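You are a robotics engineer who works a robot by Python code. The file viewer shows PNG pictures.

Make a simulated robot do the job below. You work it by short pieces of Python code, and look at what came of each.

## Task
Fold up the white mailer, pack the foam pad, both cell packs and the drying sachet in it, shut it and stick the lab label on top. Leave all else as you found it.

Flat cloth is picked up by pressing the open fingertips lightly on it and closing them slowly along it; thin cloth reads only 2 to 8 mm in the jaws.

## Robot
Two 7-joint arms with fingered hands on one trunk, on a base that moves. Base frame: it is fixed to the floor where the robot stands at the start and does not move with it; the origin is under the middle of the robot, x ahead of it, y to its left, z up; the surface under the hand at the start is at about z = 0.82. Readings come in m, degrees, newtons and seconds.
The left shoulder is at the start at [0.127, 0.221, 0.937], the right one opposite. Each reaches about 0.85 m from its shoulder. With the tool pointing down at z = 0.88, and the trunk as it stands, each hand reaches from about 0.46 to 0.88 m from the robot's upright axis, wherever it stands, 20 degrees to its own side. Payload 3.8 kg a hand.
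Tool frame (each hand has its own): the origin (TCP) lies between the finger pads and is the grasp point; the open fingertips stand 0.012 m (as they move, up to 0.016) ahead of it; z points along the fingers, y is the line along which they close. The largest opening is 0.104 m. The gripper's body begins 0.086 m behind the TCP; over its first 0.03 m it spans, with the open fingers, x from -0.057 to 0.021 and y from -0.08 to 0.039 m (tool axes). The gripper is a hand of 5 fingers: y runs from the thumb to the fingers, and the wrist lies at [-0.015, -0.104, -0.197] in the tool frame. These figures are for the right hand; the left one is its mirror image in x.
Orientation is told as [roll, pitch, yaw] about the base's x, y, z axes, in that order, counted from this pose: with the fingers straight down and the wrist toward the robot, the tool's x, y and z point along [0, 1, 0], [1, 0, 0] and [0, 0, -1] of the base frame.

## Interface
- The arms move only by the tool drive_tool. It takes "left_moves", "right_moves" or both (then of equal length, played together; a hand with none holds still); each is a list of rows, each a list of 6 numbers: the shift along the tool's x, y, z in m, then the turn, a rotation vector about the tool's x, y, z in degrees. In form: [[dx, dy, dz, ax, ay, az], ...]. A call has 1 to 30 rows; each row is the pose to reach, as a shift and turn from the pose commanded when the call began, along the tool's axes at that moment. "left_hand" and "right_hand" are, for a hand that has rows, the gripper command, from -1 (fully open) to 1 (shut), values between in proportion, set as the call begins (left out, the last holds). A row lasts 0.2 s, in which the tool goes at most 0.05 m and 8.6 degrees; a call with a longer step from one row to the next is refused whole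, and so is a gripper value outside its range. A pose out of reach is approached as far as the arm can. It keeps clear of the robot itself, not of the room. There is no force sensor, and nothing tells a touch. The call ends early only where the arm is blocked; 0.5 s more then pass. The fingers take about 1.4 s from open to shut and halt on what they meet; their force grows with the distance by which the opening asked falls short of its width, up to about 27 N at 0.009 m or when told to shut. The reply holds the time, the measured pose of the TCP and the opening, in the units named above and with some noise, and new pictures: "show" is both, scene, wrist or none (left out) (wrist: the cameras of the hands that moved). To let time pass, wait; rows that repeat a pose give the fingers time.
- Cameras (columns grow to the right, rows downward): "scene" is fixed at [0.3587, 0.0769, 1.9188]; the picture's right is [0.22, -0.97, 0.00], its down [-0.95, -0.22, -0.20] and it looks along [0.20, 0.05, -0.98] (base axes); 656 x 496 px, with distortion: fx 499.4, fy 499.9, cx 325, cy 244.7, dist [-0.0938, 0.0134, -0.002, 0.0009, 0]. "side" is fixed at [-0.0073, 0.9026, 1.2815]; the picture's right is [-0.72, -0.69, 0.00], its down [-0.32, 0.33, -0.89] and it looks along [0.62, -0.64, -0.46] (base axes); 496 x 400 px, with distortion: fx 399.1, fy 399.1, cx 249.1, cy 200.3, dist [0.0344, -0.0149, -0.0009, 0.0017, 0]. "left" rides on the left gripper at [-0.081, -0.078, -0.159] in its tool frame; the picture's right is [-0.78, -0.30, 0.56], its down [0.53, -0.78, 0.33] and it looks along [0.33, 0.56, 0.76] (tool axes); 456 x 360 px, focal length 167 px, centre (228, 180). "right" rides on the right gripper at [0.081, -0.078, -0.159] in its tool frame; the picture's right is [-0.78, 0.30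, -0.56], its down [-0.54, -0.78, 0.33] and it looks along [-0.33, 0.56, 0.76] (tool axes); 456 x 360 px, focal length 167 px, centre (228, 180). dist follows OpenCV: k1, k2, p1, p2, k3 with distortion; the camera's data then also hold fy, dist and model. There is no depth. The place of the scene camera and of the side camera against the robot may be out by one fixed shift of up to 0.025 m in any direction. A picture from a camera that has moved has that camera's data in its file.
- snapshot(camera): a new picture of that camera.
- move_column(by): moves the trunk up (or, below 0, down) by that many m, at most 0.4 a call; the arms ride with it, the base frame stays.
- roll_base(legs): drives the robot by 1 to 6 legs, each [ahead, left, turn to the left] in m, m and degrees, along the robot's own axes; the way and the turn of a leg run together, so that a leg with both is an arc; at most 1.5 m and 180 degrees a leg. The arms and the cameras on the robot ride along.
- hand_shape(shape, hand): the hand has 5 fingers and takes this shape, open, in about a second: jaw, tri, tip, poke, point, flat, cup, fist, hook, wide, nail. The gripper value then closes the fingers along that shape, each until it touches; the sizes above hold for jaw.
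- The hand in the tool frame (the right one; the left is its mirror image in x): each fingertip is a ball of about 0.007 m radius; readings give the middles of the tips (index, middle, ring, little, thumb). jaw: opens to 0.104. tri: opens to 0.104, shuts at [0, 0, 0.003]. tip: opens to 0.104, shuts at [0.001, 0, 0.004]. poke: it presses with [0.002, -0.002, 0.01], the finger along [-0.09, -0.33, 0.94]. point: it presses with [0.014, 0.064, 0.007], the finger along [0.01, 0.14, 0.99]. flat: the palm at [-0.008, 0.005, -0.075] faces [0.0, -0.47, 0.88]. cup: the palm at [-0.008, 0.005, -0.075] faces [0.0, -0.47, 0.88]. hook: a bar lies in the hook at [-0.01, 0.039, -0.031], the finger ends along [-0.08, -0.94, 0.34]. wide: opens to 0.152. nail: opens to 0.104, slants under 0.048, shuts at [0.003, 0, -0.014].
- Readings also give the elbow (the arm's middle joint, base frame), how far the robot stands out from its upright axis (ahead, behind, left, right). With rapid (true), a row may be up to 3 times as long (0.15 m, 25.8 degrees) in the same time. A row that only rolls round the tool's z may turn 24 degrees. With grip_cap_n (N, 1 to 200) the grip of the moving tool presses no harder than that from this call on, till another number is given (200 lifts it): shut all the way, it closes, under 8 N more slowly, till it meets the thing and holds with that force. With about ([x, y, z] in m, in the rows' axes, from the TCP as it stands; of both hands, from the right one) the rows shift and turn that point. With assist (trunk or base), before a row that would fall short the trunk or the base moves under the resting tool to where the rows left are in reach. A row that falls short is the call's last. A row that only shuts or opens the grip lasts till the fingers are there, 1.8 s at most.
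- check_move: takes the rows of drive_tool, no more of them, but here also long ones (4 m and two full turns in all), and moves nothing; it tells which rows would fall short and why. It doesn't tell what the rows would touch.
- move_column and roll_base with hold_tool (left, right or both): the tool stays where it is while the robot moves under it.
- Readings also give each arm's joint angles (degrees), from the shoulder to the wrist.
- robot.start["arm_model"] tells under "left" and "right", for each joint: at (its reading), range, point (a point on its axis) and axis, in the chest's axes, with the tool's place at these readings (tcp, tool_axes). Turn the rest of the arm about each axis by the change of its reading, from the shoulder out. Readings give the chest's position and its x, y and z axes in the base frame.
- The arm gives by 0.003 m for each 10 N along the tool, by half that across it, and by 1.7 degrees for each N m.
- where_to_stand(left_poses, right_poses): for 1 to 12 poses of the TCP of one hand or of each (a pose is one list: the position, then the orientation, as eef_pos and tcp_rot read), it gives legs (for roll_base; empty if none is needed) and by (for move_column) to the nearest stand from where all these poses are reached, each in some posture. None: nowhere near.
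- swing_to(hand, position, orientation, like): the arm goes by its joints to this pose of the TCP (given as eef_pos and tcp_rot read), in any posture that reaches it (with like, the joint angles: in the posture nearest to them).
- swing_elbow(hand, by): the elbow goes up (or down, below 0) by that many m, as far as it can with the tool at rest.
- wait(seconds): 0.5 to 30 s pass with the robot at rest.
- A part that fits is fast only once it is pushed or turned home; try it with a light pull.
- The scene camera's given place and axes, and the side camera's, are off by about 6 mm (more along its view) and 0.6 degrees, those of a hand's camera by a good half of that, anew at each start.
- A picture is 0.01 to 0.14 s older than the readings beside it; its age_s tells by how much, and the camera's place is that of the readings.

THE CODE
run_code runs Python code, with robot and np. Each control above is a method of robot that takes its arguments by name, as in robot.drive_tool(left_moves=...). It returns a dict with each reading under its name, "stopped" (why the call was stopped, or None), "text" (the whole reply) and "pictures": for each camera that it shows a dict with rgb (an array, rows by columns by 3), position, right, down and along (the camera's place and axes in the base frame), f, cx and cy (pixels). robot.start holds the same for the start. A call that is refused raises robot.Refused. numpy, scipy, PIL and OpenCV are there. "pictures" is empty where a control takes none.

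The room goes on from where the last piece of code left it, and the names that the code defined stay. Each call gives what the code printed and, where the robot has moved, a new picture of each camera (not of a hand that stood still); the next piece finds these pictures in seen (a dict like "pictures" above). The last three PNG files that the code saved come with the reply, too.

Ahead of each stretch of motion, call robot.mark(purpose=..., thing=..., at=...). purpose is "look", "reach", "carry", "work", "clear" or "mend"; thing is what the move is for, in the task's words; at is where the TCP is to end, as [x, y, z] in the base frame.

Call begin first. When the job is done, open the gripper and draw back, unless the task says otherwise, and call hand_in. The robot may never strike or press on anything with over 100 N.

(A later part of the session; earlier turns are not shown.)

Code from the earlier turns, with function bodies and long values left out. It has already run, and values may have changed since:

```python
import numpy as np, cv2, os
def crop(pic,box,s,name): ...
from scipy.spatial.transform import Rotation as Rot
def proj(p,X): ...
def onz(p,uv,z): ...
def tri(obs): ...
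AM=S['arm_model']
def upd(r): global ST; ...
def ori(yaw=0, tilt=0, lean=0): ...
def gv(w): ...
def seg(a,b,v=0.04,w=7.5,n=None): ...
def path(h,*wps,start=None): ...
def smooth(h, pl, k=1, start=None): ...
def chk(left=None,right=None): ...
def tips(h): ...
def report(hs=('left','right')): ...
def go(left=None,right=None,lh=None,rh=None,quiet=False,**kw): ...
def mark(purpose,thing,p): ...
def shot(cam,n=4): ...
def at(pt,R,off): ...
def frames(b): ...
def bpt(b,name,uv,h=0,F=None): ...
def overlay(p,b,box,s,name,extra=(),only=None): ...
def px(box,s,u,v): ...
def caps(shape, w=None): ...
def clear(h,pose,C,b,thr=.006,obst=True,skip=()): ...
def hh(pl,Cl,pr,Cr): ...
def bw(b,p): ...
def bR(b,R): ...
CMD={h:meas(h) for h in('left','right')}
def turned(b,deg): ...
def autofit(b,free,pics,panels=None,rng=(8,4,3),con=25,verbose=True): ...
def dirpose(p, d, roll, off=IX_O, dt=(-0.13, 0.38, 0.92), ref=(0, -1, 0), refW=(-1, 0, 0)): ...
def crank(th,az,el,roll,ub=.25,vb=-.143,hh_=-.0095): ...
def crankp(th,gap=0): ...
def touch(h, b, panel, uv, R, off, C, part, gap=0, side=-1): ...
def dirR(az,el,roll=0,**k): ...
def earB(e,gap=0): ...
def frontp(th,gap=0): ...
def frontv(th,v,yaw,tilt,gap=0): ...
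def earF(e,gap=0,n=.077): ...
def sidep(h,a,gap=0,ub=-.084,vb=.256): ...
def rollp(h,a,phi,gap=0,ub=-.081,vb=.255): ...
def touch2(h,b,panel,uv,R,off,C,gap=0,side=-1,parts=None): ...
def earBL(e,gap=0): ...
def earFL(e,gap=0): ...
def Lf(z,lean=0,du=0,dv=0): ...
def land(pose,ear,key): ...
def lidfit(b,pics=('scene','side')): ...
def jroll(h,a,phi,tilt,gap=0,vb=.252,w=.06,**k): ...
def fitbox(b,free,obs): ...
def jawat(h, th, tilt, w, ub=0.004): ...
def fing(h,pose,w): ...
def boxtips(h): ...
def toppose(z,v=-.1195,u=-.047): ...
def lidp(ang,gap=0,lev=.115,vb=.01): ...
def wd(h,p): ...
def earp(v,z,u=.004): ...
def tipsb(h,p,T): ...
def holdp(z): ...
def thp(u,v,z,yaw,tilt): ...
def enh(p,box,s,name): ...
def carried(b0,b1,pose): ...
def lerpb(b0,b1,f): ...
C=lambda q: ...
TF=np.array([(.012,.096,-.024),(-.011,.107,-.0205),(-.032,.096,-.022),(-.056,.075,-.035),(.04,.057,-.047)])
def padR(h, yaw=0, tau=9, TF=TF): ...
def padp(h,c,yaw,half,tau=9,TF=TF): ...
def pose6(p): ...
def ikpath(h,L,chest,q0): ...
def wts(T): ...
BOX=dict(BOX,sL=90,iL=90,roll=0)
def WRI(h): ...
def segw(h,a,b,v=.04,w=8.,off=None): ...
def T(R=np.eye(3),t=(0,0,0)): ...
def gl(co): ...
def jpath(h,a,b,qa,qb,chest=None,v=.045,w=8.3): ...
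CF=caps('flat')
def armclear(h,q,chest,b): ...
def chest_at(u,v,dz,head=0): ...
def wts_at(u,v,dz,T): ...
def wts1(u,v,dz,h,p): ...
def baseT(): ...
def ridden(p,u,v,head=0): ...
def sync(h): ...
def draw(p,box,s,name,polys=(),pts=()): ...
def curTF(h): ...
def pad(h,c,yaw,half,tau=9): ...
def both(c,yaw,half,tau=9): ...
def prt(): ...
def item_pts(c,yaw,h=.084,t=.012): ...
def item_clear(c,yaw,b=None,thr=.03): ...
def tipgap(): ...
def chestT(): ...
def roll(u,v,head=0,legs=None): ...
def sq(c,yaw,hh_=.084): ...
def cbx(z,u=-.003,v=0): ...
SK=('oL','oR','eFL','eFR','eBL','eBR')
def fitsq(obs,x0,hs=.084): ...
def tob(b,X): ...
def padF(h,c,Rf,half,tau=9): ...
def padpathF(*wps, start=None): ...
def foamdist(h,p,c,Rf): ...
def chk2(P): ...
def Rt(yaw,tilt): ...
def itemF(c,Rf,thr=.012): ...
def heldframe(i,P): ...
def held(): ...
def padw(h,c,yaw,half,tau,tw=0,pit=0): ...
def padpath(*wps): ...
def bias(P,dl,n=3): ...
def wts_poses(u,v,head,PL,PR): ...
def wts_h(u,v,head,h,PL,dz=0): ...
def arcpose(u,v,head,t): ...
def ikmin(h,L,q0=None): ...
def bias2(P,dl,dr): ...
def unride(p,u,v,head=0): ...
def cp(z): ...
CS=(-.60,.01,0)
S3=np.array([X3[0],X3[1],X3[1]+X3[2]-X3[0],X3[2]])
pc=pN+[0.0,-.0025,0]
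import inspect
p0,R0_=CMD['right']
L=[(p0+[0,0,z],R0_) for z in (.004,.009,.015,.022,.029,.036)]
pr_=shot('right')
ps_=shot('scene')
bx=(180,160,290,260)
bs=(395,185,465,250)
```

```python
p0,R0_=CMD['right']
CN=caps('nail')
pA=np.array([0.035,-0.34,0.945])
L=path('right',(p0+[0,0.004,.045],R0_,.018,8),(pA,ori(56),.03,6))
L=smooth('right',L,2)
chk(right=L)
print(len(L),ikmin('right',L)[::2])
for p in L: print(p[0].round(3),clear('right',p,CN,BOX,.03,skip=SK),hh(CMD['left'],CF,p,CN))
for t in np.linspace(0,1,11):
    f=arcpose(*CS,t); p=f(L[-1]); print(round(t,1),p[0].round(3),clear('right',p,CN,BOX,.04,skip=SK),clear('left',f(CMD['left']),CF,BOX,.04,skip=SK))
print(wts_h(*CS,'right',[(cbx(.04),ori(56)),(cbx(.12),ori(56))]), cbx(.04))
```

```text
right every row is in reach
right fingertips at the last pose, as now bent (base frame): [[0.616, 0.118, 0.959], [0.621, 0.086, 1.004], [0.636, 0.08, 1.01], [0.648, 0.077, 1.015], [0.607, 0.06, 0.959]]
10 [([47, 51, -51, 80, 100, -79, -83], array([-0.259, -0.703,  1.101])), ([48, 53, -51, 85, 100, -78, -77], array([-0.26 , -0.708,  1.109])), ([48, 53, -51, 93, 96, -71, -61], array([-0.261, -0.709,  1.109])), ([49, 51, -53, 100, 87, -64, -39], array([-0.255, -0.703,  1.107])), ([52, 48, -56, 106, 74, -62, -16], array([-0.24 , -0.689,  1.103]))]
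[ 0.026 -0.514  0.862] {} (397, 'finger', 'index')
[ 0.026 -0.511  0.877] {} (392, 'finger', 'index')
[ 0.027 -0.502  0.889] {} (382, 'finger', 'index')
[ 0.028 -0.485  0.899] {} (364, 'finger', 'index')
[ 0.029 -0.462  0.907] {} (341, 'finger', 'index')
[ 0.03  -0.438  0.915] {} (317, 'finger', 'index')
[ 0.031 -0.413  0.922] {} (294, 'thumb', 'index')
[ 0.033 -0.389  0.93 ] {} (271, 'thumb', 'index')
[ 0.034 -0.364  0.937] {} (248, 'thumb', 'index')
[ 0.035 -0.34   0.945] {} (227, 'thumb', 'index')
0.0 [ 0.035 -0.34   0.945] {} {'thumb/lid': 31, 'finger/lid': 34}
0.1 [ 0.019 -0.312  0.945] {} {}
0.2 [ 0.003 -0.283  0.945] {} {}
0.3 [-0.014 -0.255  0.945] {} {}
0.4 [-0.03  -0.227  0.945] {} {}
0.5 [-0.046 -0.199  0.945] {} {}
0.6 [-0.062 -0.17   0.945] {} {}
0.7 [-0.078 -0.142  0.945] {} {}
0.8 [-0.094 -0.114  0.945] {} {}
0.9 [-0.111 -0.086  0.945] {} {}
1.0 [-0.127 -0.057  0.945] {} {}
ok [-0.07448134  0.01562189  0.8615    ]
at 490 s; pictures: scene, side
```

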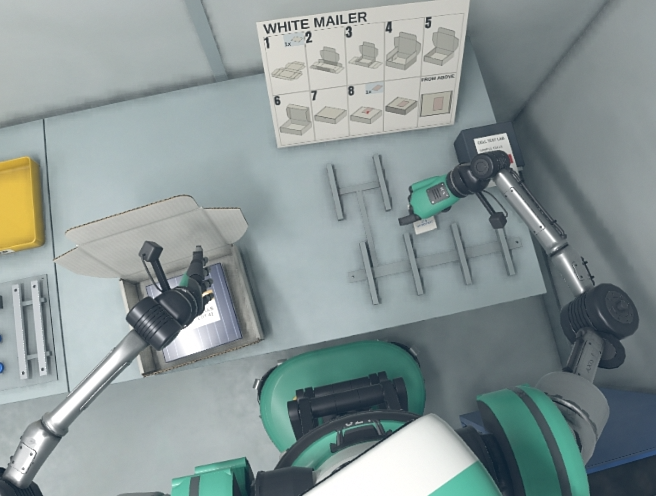

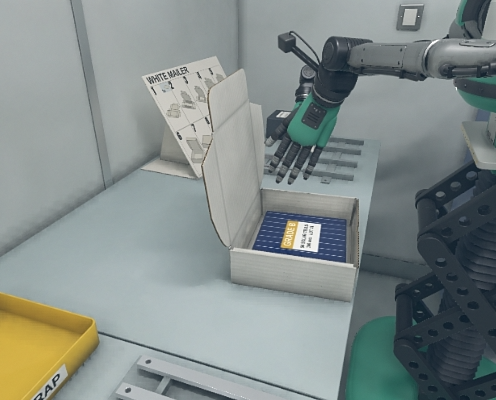

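```python
mark('carry','drying sachet',cbx(.035))
go(right=L)
pr_=shot('right'); enh(pr_,bx,7,'a.png')
```

```text
t 492.9
right at [ 0.0373 -0.3389  0.9435] off mm [ 2.3  1.1 -1.5] deg [-0.2 -0.1 -0.2] w 0.0432 q [52.5, 43.9, -56.6, 107.5, 65.6, -63.3, -3.8] elb [-0.23 -0.67  1.09]
   tips tool [0.0003, 0.0298, -0.0127] [0.0016, -0.0287, -0.0148] W [[0.0538, -0.3141, 0.9561], [0.0198, -0.3617, 0.9583]]
at 493 s; pictures: scene, right, side, a.png
```

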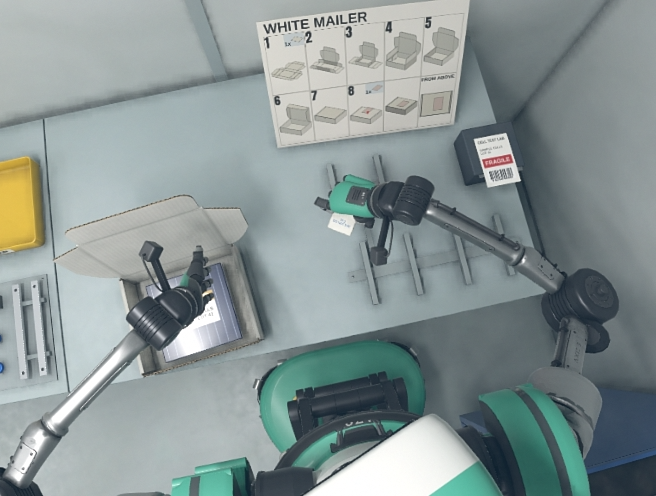

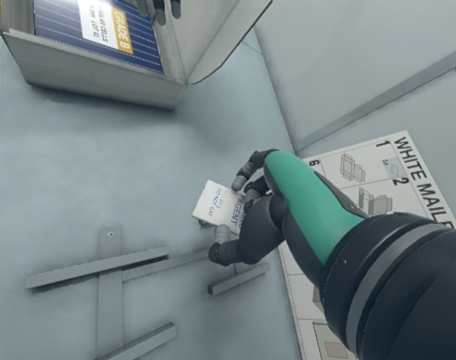

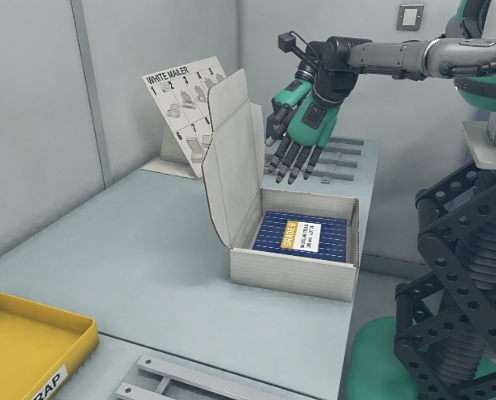

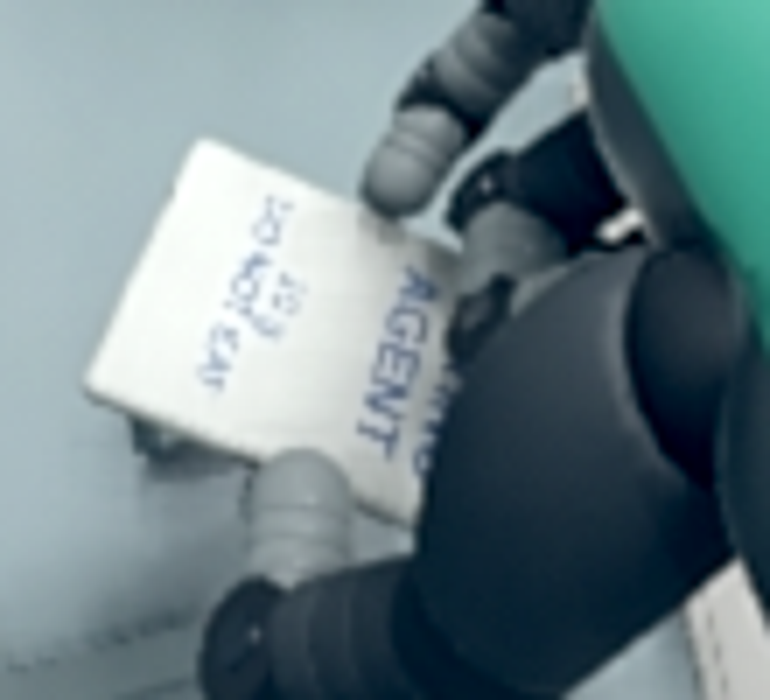

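```python
mark('carry','drying sachet',cbx(.035))
roll(*CS)
for h in('left','right'): CMD[h]=sync(h)
pr_=shot('right'); ps_=shot('scene'); pd_=shot('side')
enh(pr_,bx,7,'a.png')
overlay(pr_,BOX,(0,0,456,360),2,'b.png')
overlay(ps_,BOX,(30,170,330,420),3,'c.png')
```

```text
stopped None stand [-0.6011  0.0132  0.    ] -0.07 t 496.0
left at [-0.1988  0.1559  1.02  ] off mm [ 0.5 -1.   1.1] deg [-0.1  0.3 -0. ] w 0.0961 q [88.6, 82.0, -94.0, 135.4, -102.6, 53.6, -39.7] elb [-0.5   0.52  1.23]
   tips tool [-0.0124, 0.0959, -0.0242] [-0.0415, 0.057, -0.0466] W [[-0.1584, 0.2264, 0.9623], [-0.1499, 0.2246, 1.0151]]
right at [-0.1284 -0.0609  0.9433] off mm [ 1.4 -0.2 -1.7] deg [-0.2 -0.1 -0.2] w 0.0435 q [52.5, 43.9, -56.6, 107.6, 65.6, -63.4, -3.8] elb [-0.39 -0.4   1.1 ]
   tips tool [0.001, 0.0289, -0.014] [0.0008, -0.0289, -0.0133] W [[-0.113, -0.0363, 0.9572], [-0.1452, -0.0843, 0.9566]]
left n 30 res 0.0012 dp [ 0.  -1.   0.2] dR [-0.03  0.11 -0.01]
right n 35 res 0.0011 dp [ 2.   0.1 -0.6] dR [-0.2  -0.05 -0.17]
at 496 s; pictures: scene, right, left, side, a.png, b.png, c.png
```

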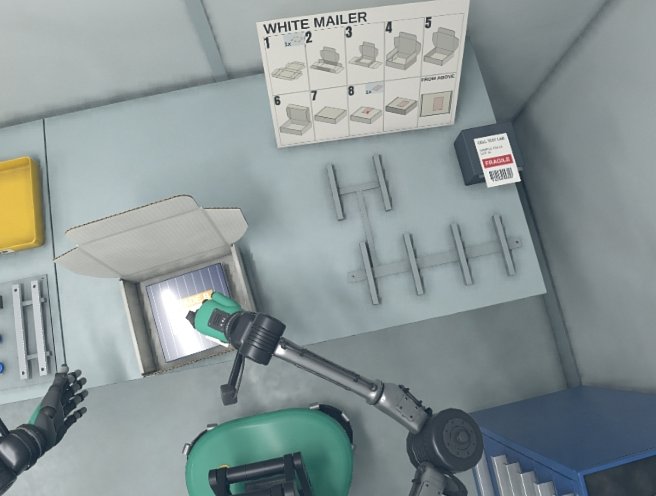

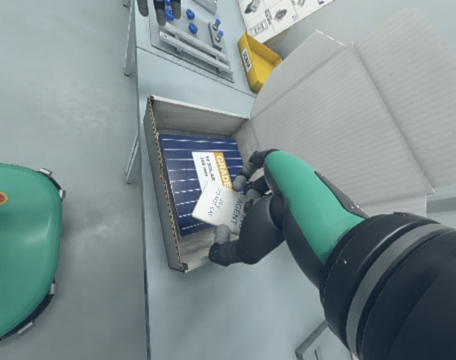

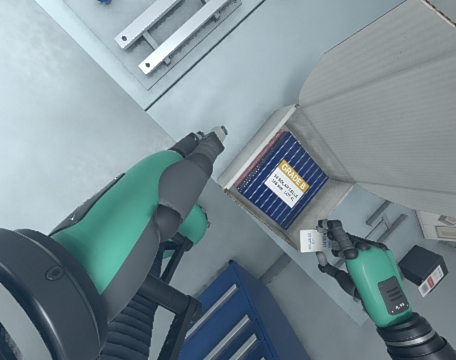

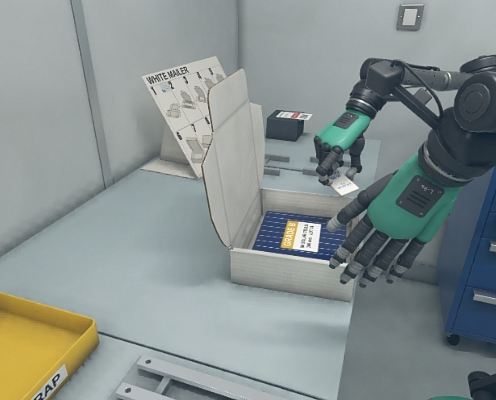

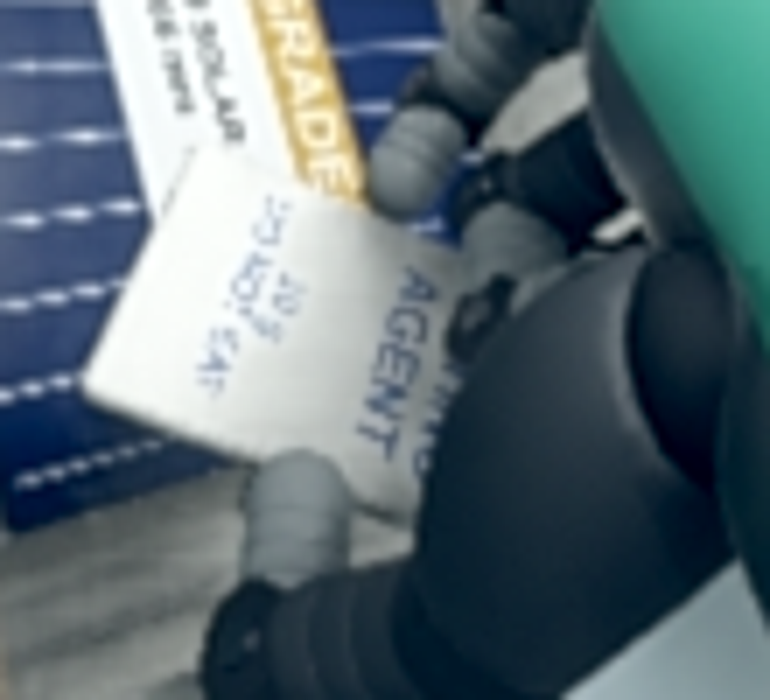

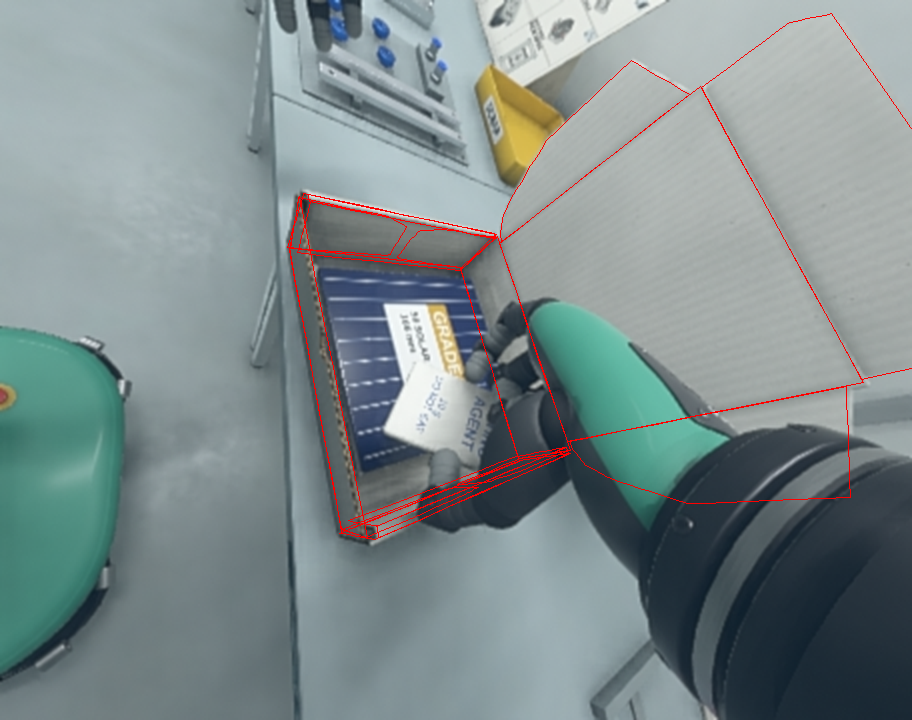

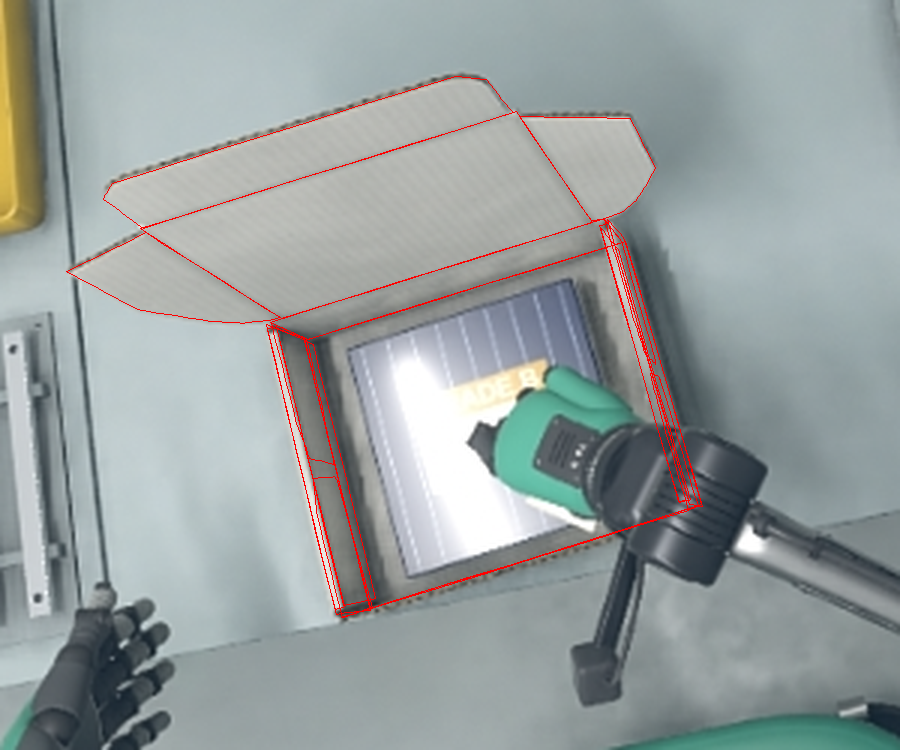

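```python
RS=ori(56)
L=path('right',(cbx(.085,-.003,-.003),RS,.03,6),(cbx(.05),RS,.018,6),(cbx(.040),RS,.005,6))
L=smooth('right',L,1)
chk(right=L)
for p in L: print(p[0].round(3),clear('right',p,CN,BOX,.025,skip=SK),hh(CMD['left'],CF,p,CN))
mark('carry','drying sachet',L[-1][0])
go(right=L)
pr_=shot('right'); pd_=shot('side'); pl_=shot('left'); enh(pr_,bx,7,'a.png'); crop(pd_,(220,130,380,300),5,'b.png'); crop(pl_,(220,110,360,250),6,'c.png')
```

```text
right every row is in reach
right fingertips at the last pose, as now bent (base frame): [[0.367, 0.395, 0.875], [0.372, 0.362, 0.92], [0.388, 0.358, 0.927], [0.399, 0.355, 0.931], [0.358, 0.337, 0.875]]
[-0.114 -0.042  0.935] {} (213, 'thumb', 'index')
[-0.101 -0.024  0.925] {} (202, 'thumb', 'index')
[-0.088 -0.006  0.916] {} (192, 'finger', 'index')
[-0.078  0.008  0.904] {} (185, 'finger', 'index')
[-0.074  0.014  0.889] {} (184, 'finger', 'index')
[-0.074  0.015  0.875] {} (185, 'finger', 'index')
[-0.074  0.016  0.866] {} (186, 'finger', 'index')
[-0.074  0.016  0.862] {} (187, 'finger', 'palm')
t 497.9
right at [-0.0755  0.0174  0.8606] off mm [-1.1  1.8 -0.9] deg [-0.1 -0.  -0.1] w 0.0435 q [53.0, 24.3, -62.6, 82.7, 58.3, -55.6, -9.0] elb [-0.35 -0.31  1.07]
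   tips tool [0.001, 0.0289, -0.014] [0.0005, -0.0304, -0.0142] W [[-0.0602, 0.0419, 0.8745], [-0.093, -0.0075, 0.8749]]
at 498 s; pictures: scene, right, side, a.png, b.png, c.png
```

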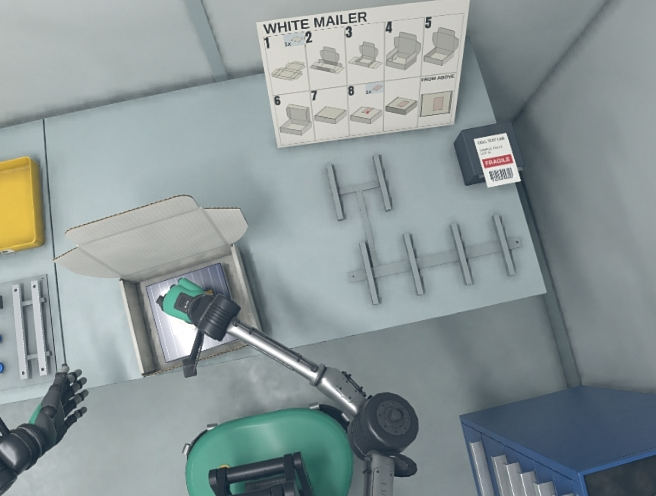

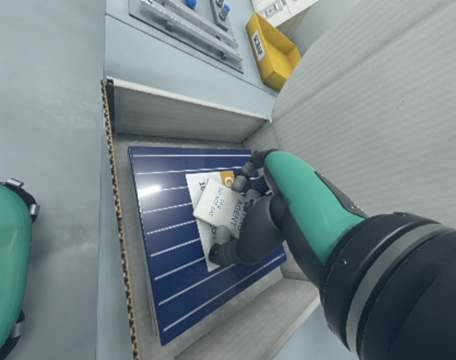

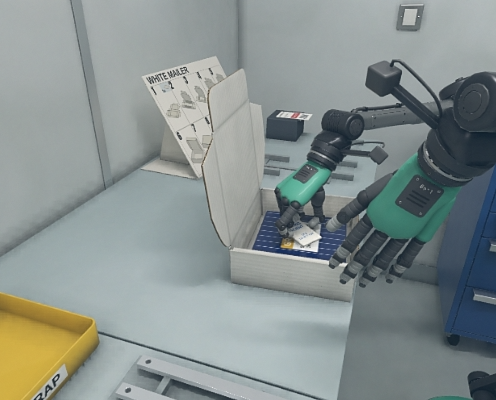

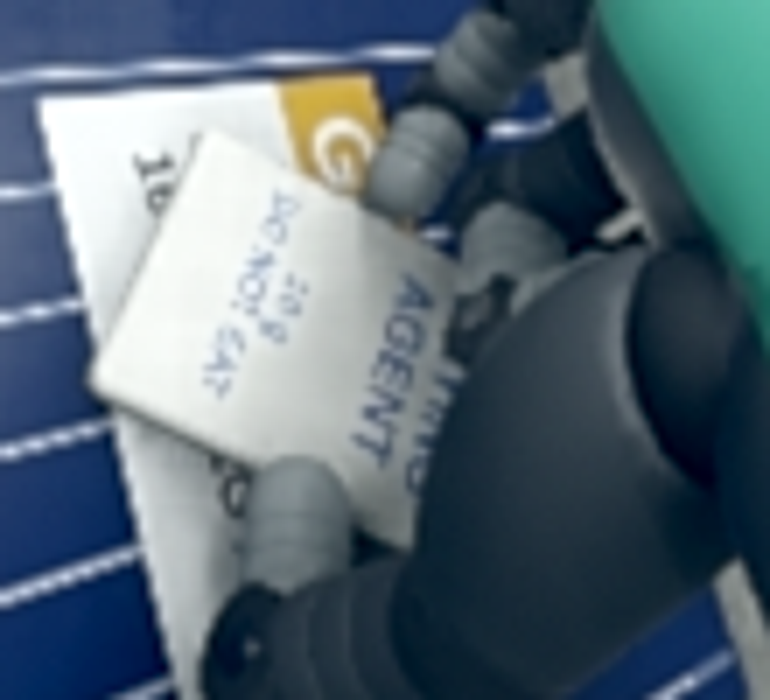

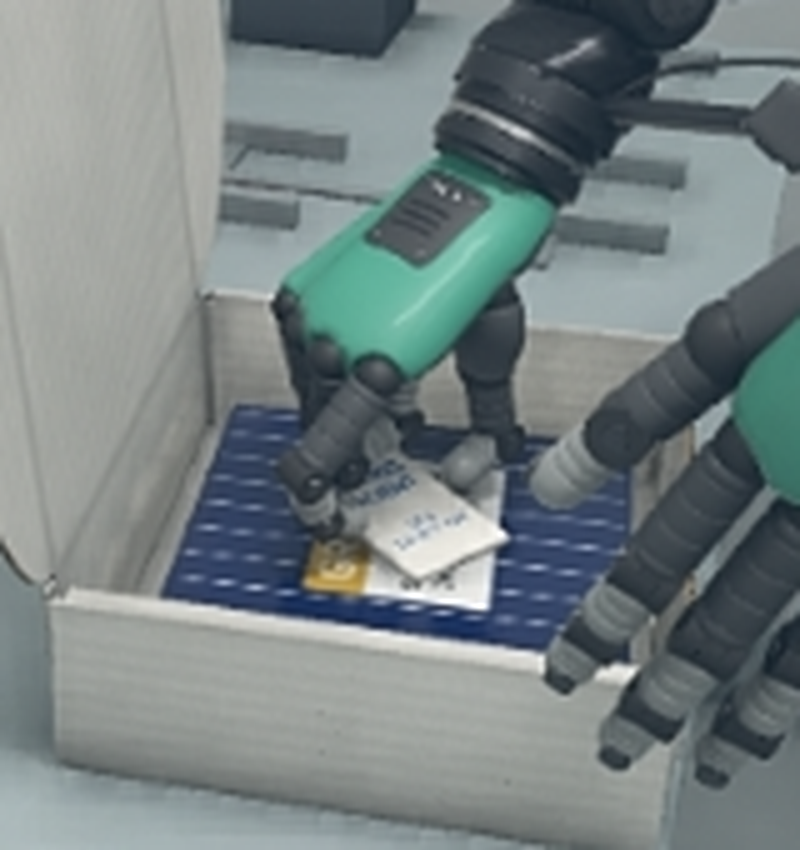

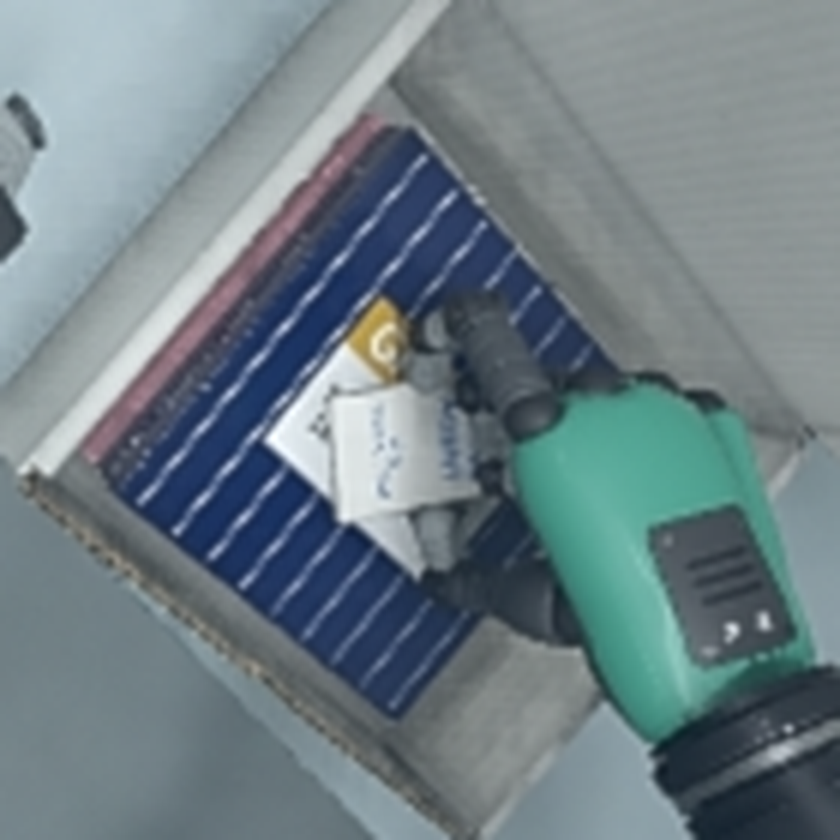

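```python
p0,R0_=CMD['right']
L=[(p0+[0,0,z],R0_) for z in (.001,.003,.007,.014,.026,.04)]
mark('clear','drying sachet',L[-1][0])
go(right=L,rh=gv(.056),grip_cap_n=200)
pr_=shot('right'); pd_=shot('side'); pl_=shot('left'); crop(pd_,(220,130,380,300),5,'b.png'); crop(pl_,(220,110,360,250),6,'c.png')
```

```text
t 499.5
right at [-0.0738  0.0162  0.9003] off mm [ 0.7  0.6 -1.2] deg [-0.2 -0.1 -0.1] w 0.0557 q [55.5, 25.3, -61.0, 86.5, 59.2, -60.1, -6.6] elb [-0.35 -0.31  1.07]
   tips tool [-0.0006, 0.0347, -0.0084] [-0.0001, -0.0365, -0.0088] W [[-0.0538, 0.0447, 0.9086], [-0.0942, -0.014, 0.9092]]
at 500 s; pictures: scene, right, side, b.png, c.png
```

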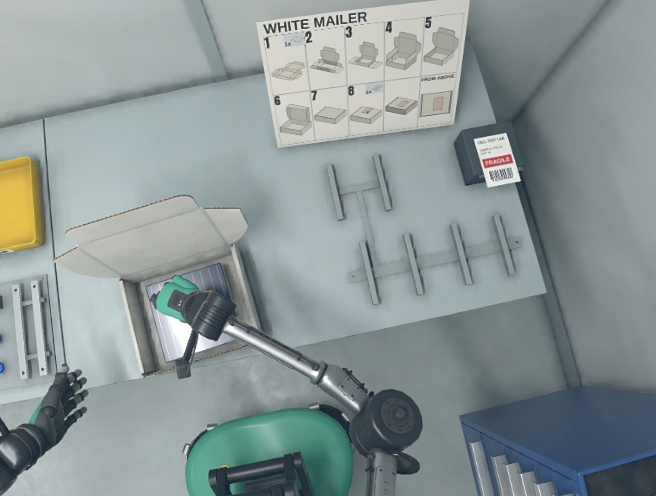

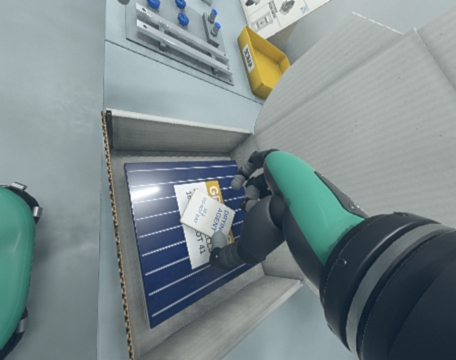

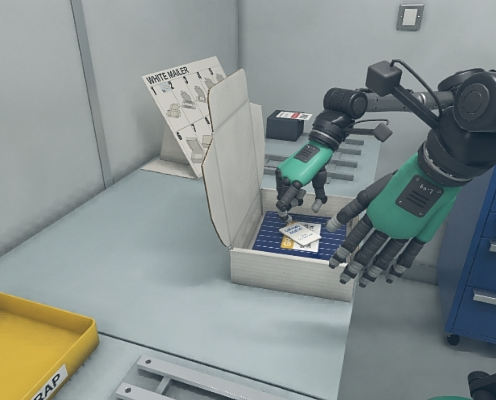

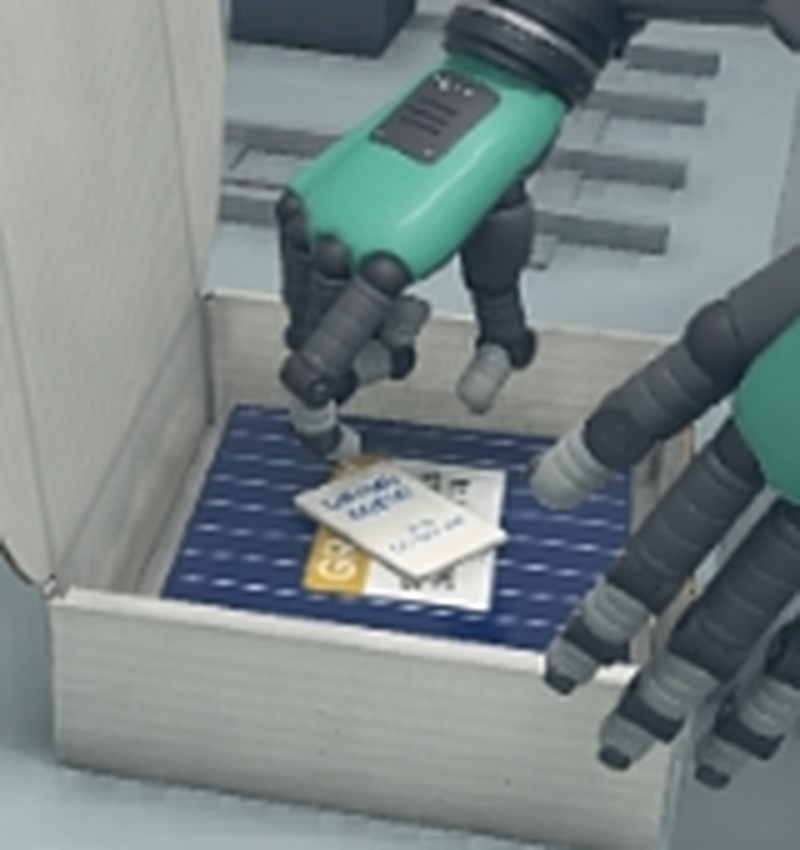

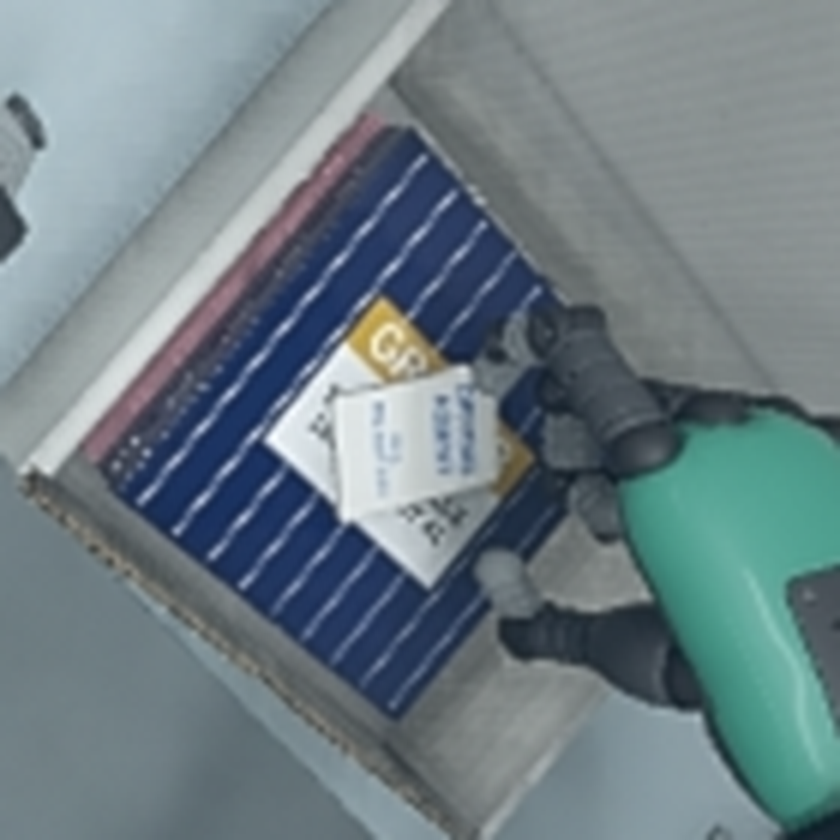

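```python
ps_=shot('scene',8); pd_=shot('side',6)
crop(ps_,(255,0,475,150),5,'a.png')
BOX=autofit(dict(BOX),['u','v','yaw','lid','tuck','dL','dR'],[ps_,pd_,pr_,pl_])
overlay(pd_,BOX,(170,50,400,320),4,'b.png')
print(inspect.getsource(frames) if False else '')
F=frames(BOX)
for k,uv in(('lid',(.171,0)),('lid',(.37,0)),('tuck',(.432,0)),('dL',(.2585,.1748)),('dL',(.3426,.1748)),('dR',(.2585,-.1748)),('dR',(.3426,-.1748)),('F',(-.17,0))): print(k,uv,tob(BOX,bpt(BOX,k,uv)).round(4))
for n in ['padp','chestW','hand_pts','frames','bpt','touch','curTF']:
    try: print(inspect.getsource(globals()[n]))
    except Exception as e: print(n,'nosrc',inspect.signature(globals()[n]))
```

```text
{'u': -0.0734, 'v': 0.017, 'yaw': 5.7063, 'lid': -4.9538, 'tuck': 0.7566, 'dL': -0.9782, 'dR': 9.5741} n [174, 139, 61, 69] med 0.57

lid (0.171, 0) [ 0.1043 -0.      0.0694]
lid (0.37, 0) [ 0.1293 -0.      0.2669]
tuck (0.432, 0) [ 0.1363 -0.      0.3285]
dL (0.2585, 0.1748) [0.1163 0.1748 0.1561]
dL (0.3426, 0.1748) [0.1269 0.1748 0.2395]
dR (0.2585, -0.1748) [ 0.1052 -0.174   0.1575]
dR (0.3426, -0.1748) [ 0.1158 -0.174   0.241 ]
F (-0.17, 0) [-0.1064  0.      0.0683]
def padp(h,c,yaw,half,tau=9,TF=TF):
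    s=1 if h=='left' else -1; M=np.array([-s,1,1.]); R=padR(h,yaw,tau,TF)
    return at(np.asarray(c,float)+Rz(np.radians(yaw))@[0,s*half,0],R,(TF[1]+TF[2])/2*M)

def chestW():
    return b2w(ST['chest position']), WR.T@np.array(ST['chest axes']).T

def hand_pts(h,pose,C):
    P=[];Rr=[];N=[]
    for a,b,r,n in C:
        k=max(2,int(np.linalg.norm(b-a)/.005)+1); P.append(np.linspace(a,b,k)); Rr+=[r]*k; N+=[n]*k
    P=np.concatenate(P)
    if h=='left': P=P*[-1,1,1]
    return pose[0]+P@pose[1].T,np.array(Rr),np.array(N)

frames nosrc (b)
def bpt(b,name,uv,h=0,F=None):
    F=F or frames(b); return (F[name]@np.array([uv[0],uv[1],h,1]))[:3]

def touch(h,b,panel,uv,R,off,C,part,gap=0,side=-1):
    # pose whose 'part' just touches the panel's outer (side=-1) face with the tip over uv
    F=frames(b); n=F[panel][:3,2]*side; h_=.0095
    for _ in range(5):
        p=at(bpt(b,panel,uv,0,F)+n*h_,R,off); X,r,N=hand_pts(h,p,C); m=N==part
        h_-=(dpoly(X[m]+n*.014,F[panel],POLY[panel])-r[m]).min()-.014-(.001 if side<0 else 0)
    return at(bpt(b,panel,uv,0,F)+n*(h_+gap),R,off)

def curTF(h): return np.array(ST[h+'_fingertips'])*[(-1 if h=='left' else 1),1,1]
at 500 s; pictures: a.png, b.png
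```

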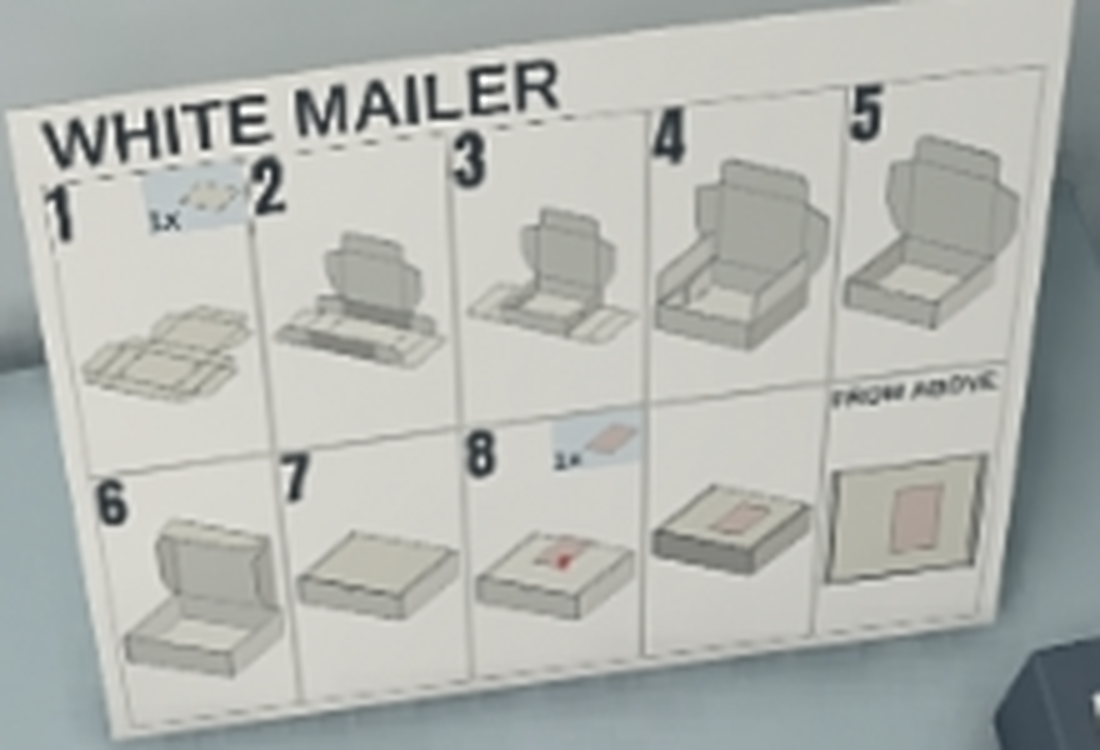

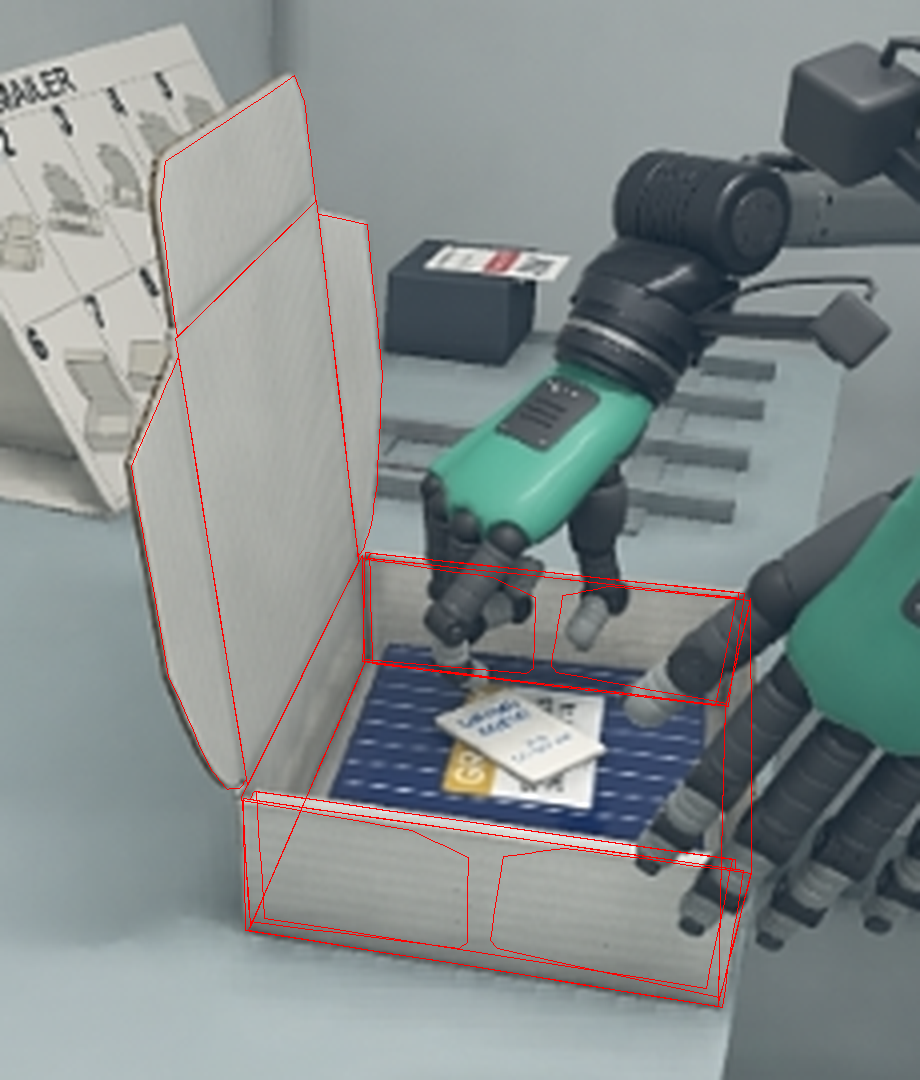

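```python
NT=np.array([0,-.5,.8660254]); FT=np.array([0,.8660254,.5])
def flatR(n,f):
    n=np.array(n,float); n/=np.linalg.norm(n); f=np.array(f,float); f-=n*(n@f); f/=np.linalg.norm(f)
    return np.c_[f,n,np.cross(f,n)]@np.c_[FT,NT,np.cross(FT,NT)].T
def anch(h,e):
    a=TF[1]-e*FT; a=a+NT*(-.0685+.0078-a@NT); return a*[(-1 if h=='left' else 1),1,1]
def tuckpose(u,z,pit,v=-.02,psi=14,e=.035,b=None):
    b=b or BOX; p=np.radians(pit); f0=np.array([np.cos(p),0,-np.sin(p)]); n=np.array([-np.sin(p),0,-np.cos(p)])
    f=f0*np.cos(np.radians(psi))+np.array([0,1,0])*np.sin(np.radians(psi))
    return at(bw(b,np.array([u,v,z])),bR(b,flatR(n,f)),anch('right',e))
TP=[(.138,.345,25),(.136,.3275,25),(.11,.3285,19),(.084,.3275,12),(.082,.320,8),(.078,.301,2),(.074,.273,-5),(.072,.256,-10)]
for psi in(5,15,25):
    Ls=[tuckpose(*t,psi=psi) for t in TP]
    pre=seg(CMD['right'],Ls[0],.03,6)
    q=ikmin('right',pre+Ls); print(psi); 
    for x in q[len(pre)-1:]: print('  ',x)
print(AM['right']['range'],AM['left']['range'])
print(Ls[0][0],Ls[-1][0])
```

```text
5
   ([77, 16, -53, 85, 40, -87, 42], array([-0.294, -0.268,  1.168]))
   ([77, 16, -53, 85, 40, -87, 42], array([-0.294, -0.268,  1.168]))
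   ([75, 16, -54, 87, 39, -86, 43], array([-0.297, -0.272,  1.158]))
   ([71, 21, -56, 98, 34, -85, 48], array([-0.309, -0.296,  1.141]))
   ([67, 26, -58, 109, 26, -83, 54], array([-0.323, -0.318,  1.124]))
   ([64, 28, -59, 111, 20, -79, 56], array([-0.331, -0.325,  1.114]))
   ([60, 30, -63, 113, 10, -74, 60], array([-0.345, -0.335,  1.097]))
   ([54, 31, -66, 113, -4, -67, 67], array([-0.363, -0.341,  1.075]))
   ([51, 32, -69, 111, -15, -63, 72], array([-0.374, -0.342,  1.062]))
15
   ([75, 20, -51, 86, 49, -81, 34], array([-0.301, -0.291,  1.162]))
   ([75, 20, -51, 86, 49, -81, 34], array([-0.301, -0.291,  1.162]))
   ([73, 21, -51, 88, 48, -79, 34], array([-0.305, -0.295,  1.152]))
   ([69, 26, -52, 99, 42, -77, 39], array([-0.319, -0.319,  1.134]))
   ([64, 31, -53, 110, 34, -73, 44], array([-0.338, -0.342,  1.117]))
   ([61, 32, -54, 112, 29, -69, 46], array([-0.347, -0.348,  1.107]))
   ([55, 34, -56, 114, 18, -63, 49], array([-0.363, -0.357,  1.089]))
   ([48, 35, -59, 114, 3, -54, 54], array([-0.385, -0.361,  1.065]))
   ([43, 35, -59, 112, -8, -48, 59], array([-0.4  , -0.359,  1.049]))
25
   ([74, 23, -48, 84, 59, -75, 22], array([-0.307, -0.306,  1.157]))
   ([74, 23, -48, 84, 59, -75, 22], array([-0.307, -0.306,  1.157]))
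   ([71, 24, -49, 86, 58, -74, 23], array([-0.311, -0.31 ,  1.148]))
   ([67, 29, -49, 97, 53, -70, 27], array([-0.329, -0.335,  1.13 ]))
   ([61, 34, -49, 108, 46, -65, 31], array([-0.35 , -0.358,  1.113]))
   ([58, 36, -50, 110, 41, -60, 32], array([-0.36 , -0.364,  1.103]))
   ([52, 37, -51, 112, 31, -53, 34], array([-0.377, -0.371,  1.085]))
   ([45, 38, -51, 112, 18, -43, 37], array([-0.4  , -0.374,  1.061]))
   ([39, 37, -51, 111, 8, -36, 39], array([-0.416, -0.369,  1.042]))
[[-66.0, 170.0], [-23.0, 147.0], [-147.0, 147.0], [2.0, 144.0], [-164.0, 164.0], [-115.0, 115.0], [-172.0, 172.0]] [[-66.0, 170.0], [-23.0, 147.0], [-147.0, 147.0], [2.0, 144.0], [-164.0, 164.0], [-115.0, 115.0], [-172.0, 172.0]]
[-0.00121933 -0.00583981  1.13144307] [-0.03456664 -0.00917203  1.00952254]
at 500 s; pictures: none, as the robot has not moved
```

```python
def flapR(h,tau,pit,tw=0):
    s=1 if h=='left' else -1; t=np.radians(tau); p=np.radians(pit)
    n=np.array([-np.sin(t),-s*np.cos(t),0]); f=np.array([np.cos(t),-s*np.sin(t),0])*np.cos(p)+[0,0,-np.sin(p)]
    R=flatR(n,f)
    return Rot.from_rotvec(f*np.radians(tw*s)).as_matrix()@R
def lidb(alpha,dL=None,dR=None,tuck=None,b=None):
    b=dict(b or BOX); b['lid']=180-alpha-b['B']
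    for k,x in(('dL',dL),('dR',dR),('tuck',tuck)):
        if x is not None: b[k]=x
    return b
def flap_edge(h,b,s_,gap,tau,pit,e=.032):
    s=1 if h=='left' else -1; k='dL' if s>0 else 'dR'
    R=bR(b,flapR(h,tau,pit)); P=bpt(b,k,(.171+s_,s*.1748))
    return at(P-(R@NT)*gap,R,anch(h,e))
def flap_face(h,b,s_,d,gap,tau,pit):
    s=1 if h=='left' else -1; k='dL' if s>0 else 'dR'
    R=bR(b,flapR(h,tau,pit)); P=bpt(b,k,(.171+s_,s*(.1138+d)),-(.0015+.007+gap))
    return at(P,R,TF[1]*[-s,1,1])
b_=lidb(90,90,90,55); print(tob(b_,bpt(b_,'dL',(.31,.1748))),tob(b_,bpt(b_,'dL',(.31,.1748),-.01)),tob(b_,bpt(b_,'tuck',(.432,0))),tob(b_,bpt(b_,'lid',(.37,0))))
PP={}
for h in('left','right'):
    Ls=[flap_edge(h,lidb(97,0,10,55),.14,.012,20,20)]
    for ph in(20,45,70): Ls.append(flap_edge(h,lidb(90,ph,ph,55),.14,0,15,20))
    for al,pit in((90,20),(70,14),(50,8),(38,4)): Ls.append(flap_face(h,lidb(al,100,100,55),.152,.031,0,15,pit))
    PP[h]=Ls
    st=CMD[h] if h=='left' else tuckpose(.08,.325,10,psi=20)
    q0=None if h=='left' else [65,29,-51,103,42,-72,37]
    pre=seg(st,Ls[0],.03,6); q=ikmin(h,pre+Ls,q0); print(h,len(pre))
    for x in q[1:len(pre)-1:3]: print('  -',x)
    for x,p in zip(q[len(pre):],Ls): print('  ',x,tob(BOX,p[0]).round(3))
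```

```text
[0.04326522 0.1138     0.20844497] [0.04326522 0.1238     0.20844497] [ 5.34777966e-02 -2.12765642e-18  3.04006707e-01] [1.04265223e-01 2.78762557e-19 2.68444968e-01]
left 9
  - ([87, 81, -95, 131, -108, 44, -45], array([-0.501,  0.514,  1.223]))
  - ([85, 78, -95, 122, -113, 27, -54], array([-0.484,  0.509,  1.216]))
  - ([85, 71, -99, 109, -107, 8, -71], array([-0.453,  0.497,  1.21 ]))
   ([113, 62, -135, 103, -94, -11, -75], array([-0.419,  0.477,  1.265])) [0.064 0.144 0.236]
   ([113, 66, -134, 116, -34, -16, -137], array([-0.436,  0.488,  1.26 ])) [0.026 0.124 0.237]
   ([116, 65, -138, 121, -30, -21, -140], array([-0.436,  0.487,  1.266])) [0.004 0.109 0.237]
   ([117, 62, -139, 124, -27, -26, -142], array([-0.423,  0.479,  1.273])) [-0.01   0.087  0.237]
   ([122, 59, -141, 127, -19, -29, -145], array([-0.415,  0.47 ,  1.293])) [-0.017  0.068  0.26 ]
   ([110, 64, -139, 134, -36, -40, -144], array([-0.429,  0.484,  1.253])) [-0.07   0.069  0.232]
   ([95, 63, -140, 133, -55, -52, -140], array([-0.422,  0.48 ,  1.216])) [-0.113  0.069  0.188]
   ([87, 58, -140, 129, -65, -61, -137], array([-0.407,  0.468,  1.19 ])) [-0.132  0.07   0.154]
right 15
  - ([56, 36, -46, 109, 43, -63, 42], array([-0.363, -0.366,  1.099]))
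  - ([51, 38, -40, 106, 53, -58, 46], array([-0.382, -0.379,  1.086]))
  - ([45, 40, -34, 101, 64, -53, 48], array([-0.4  , -0.386,  1.073]))
  - ([40, 40, -28, 97, 75, -49, 50], array([-0.415, -0.388,  1.059]))
  - ([35, 38, -23, 92, 86, -47, 52], array([-0.428, -0.384,  1.045]))
   ([33, 37, -21, 90, 89, -47, 53], array([-0.432, -0.381,  1.04 ])) [ 0.054 -0.143  0.237]
   ([26, 42, -22, 103, 78, -39, 68], array([-0.462, -0.4  ,  1.037])) [ 0.026 -0.124  0.237]
   ([23, 44, -22, 109, 74, -38, 74], array([-0.477, -0.407,  1.036])) [ 0.004 -0.109  0.237]
   ([21, 43, -23, 113, 67, -37, 80], array([-0.482, -0.405,  1.031])) [-0.01  -0.087  0.237]
   ([23, 42, -23, 117, 61, -41, 87], array([-0.474, -0.399,  1.03 ])) [-0.017 -0.068  0.26 ]
   ([6, 47, -19, 125, 59, -27, 83], array([-0.536, -0.42 ,  1.03 ])) [-0.07  -0.069  0.232]
   ([-4, 55, -24, 126, 64, -6, 72], array([-0.572, -0.444,  1.053])) [-0.113 -0.069  0.188]
   ([2, 63, -41, 122, 65, 12, 70], array([-0.555, -0.462,  1.081])) [-0.132 -0.07   0.154]
at 500 s; pictures: none, as the robot has not moved
```

```python
PS=16
W1=tuckpose(.075,.345,25,psi=PS)
p0,R0_=CMD['right']
L=path('right',(p0+[-.004,-.003,.05],R0_,.03,8),(W1[0],W1[1],.045,8))
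L=smooth('right',L,2)
chk(right=L)
for p in L: print(tob(BOX,p[0]).round(3),clear('right',p,CN,BOX,.03,skip=SK),hh(CMD['left'],CF,p,CN))
print(clear('right',L[-1],CF,BOX,.04,skip=SK))
mark('reach','white mailer lid tuck',tuckpose(.136,.3275,25,psi=PS)[0])
go(right=L)
upd(robot.hand_shape(shape='flat',hand='right')); report(('right',)); prt()
```

```text
right every row is in reach
right fingertips at the last pose, as now bent (base frame): [[0.405, 0.374, 1.143], [0.384, 0.335, 1.177], [0.393, 0.32, 1.184], [0.4, 0.311, 1.188], [0.355, 0.324, 1.137]]
[-0.003 -0.003  0.106] {} (179, 'thumb', 'index')
[-0.004 -0.005  0.134] {} (179, 'thumb', 'index')
[-0.003 -0.008  0.167] {} (187, 'thumb', 'index')
[-0.001 -0.011  0.202] {} (194, 'wrist', 'cam')
[ 0.001 -0.015  0.238] {} (203, 'wrist', 'cam')
[ 0.003 -0.019  0.274] {} (204, 'cam', 'cam')
[ 0.006 -0.022  0.31 ] {} (211, 'cam', 'cam')
{'finger/tuck': 20}
t 501.4
right at [-0.0658 -0.0058  1.1309] off mm [-0.3 -1.1 -1. ] deg [ 0.   0.1 -0.2] w 0.0557 q [71.2, 27.2, -50.2, 102.9, 50.3, -85.2, 40.8] elb [-0.32 -0.32  1.15]
   tips tool [-0.0006, 0.0347, -0.0084] [-0.0001, -0.0365, -0.0088] W [[-0.0335, 0.0039, 1.1426], [-0.1005, -0.0193, 1.136]]
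right at [-0.0658 -0.0058  1.1307] off mm [-0.3 -1.1 -1.2] deg [-0.1  0.2  0. ] w 0.0962 q [71.2, 27.1, -50.2, 102.9, 50.3, -85.2, 40.6] elb [-0.32 -0.32  1.15]
   tips tool [0.0108, 0.0923, -0.0195] [0.0503, 0.0507, -0.046] W [[0.016, 0.0323, 1.1602], [-0.038, 0.0514, 1.187]]
left [[-0.1577, 0.2256, 0.9615], [-0.1745, 0.2276, 0.9424], [-0.1998, 0.2268, 0.9426], [-0.2286, 0.228, 0.9558]] 
    defl [[1.4, 0.9, -1.2], [0.3, -0.3, 0.1], [-1.2, -0.1, -1.7], [0.2, 1.6, -2.2]]
right [[0.016, 0.0323, 1.1602], [0.0299, 0.0149, 1.1525], [0.0281, -0.0081, 1.1496], [0.0146, -0.0399, 1.1572]] 
    defl [[-0.2, -2.7, 3.5], [-0.1, -7.4, 6.4], [0.3, -7.4, 8.4], [-1.3, -8.4, 8.2]]
at 502 s; pictures: scene, right, side
```

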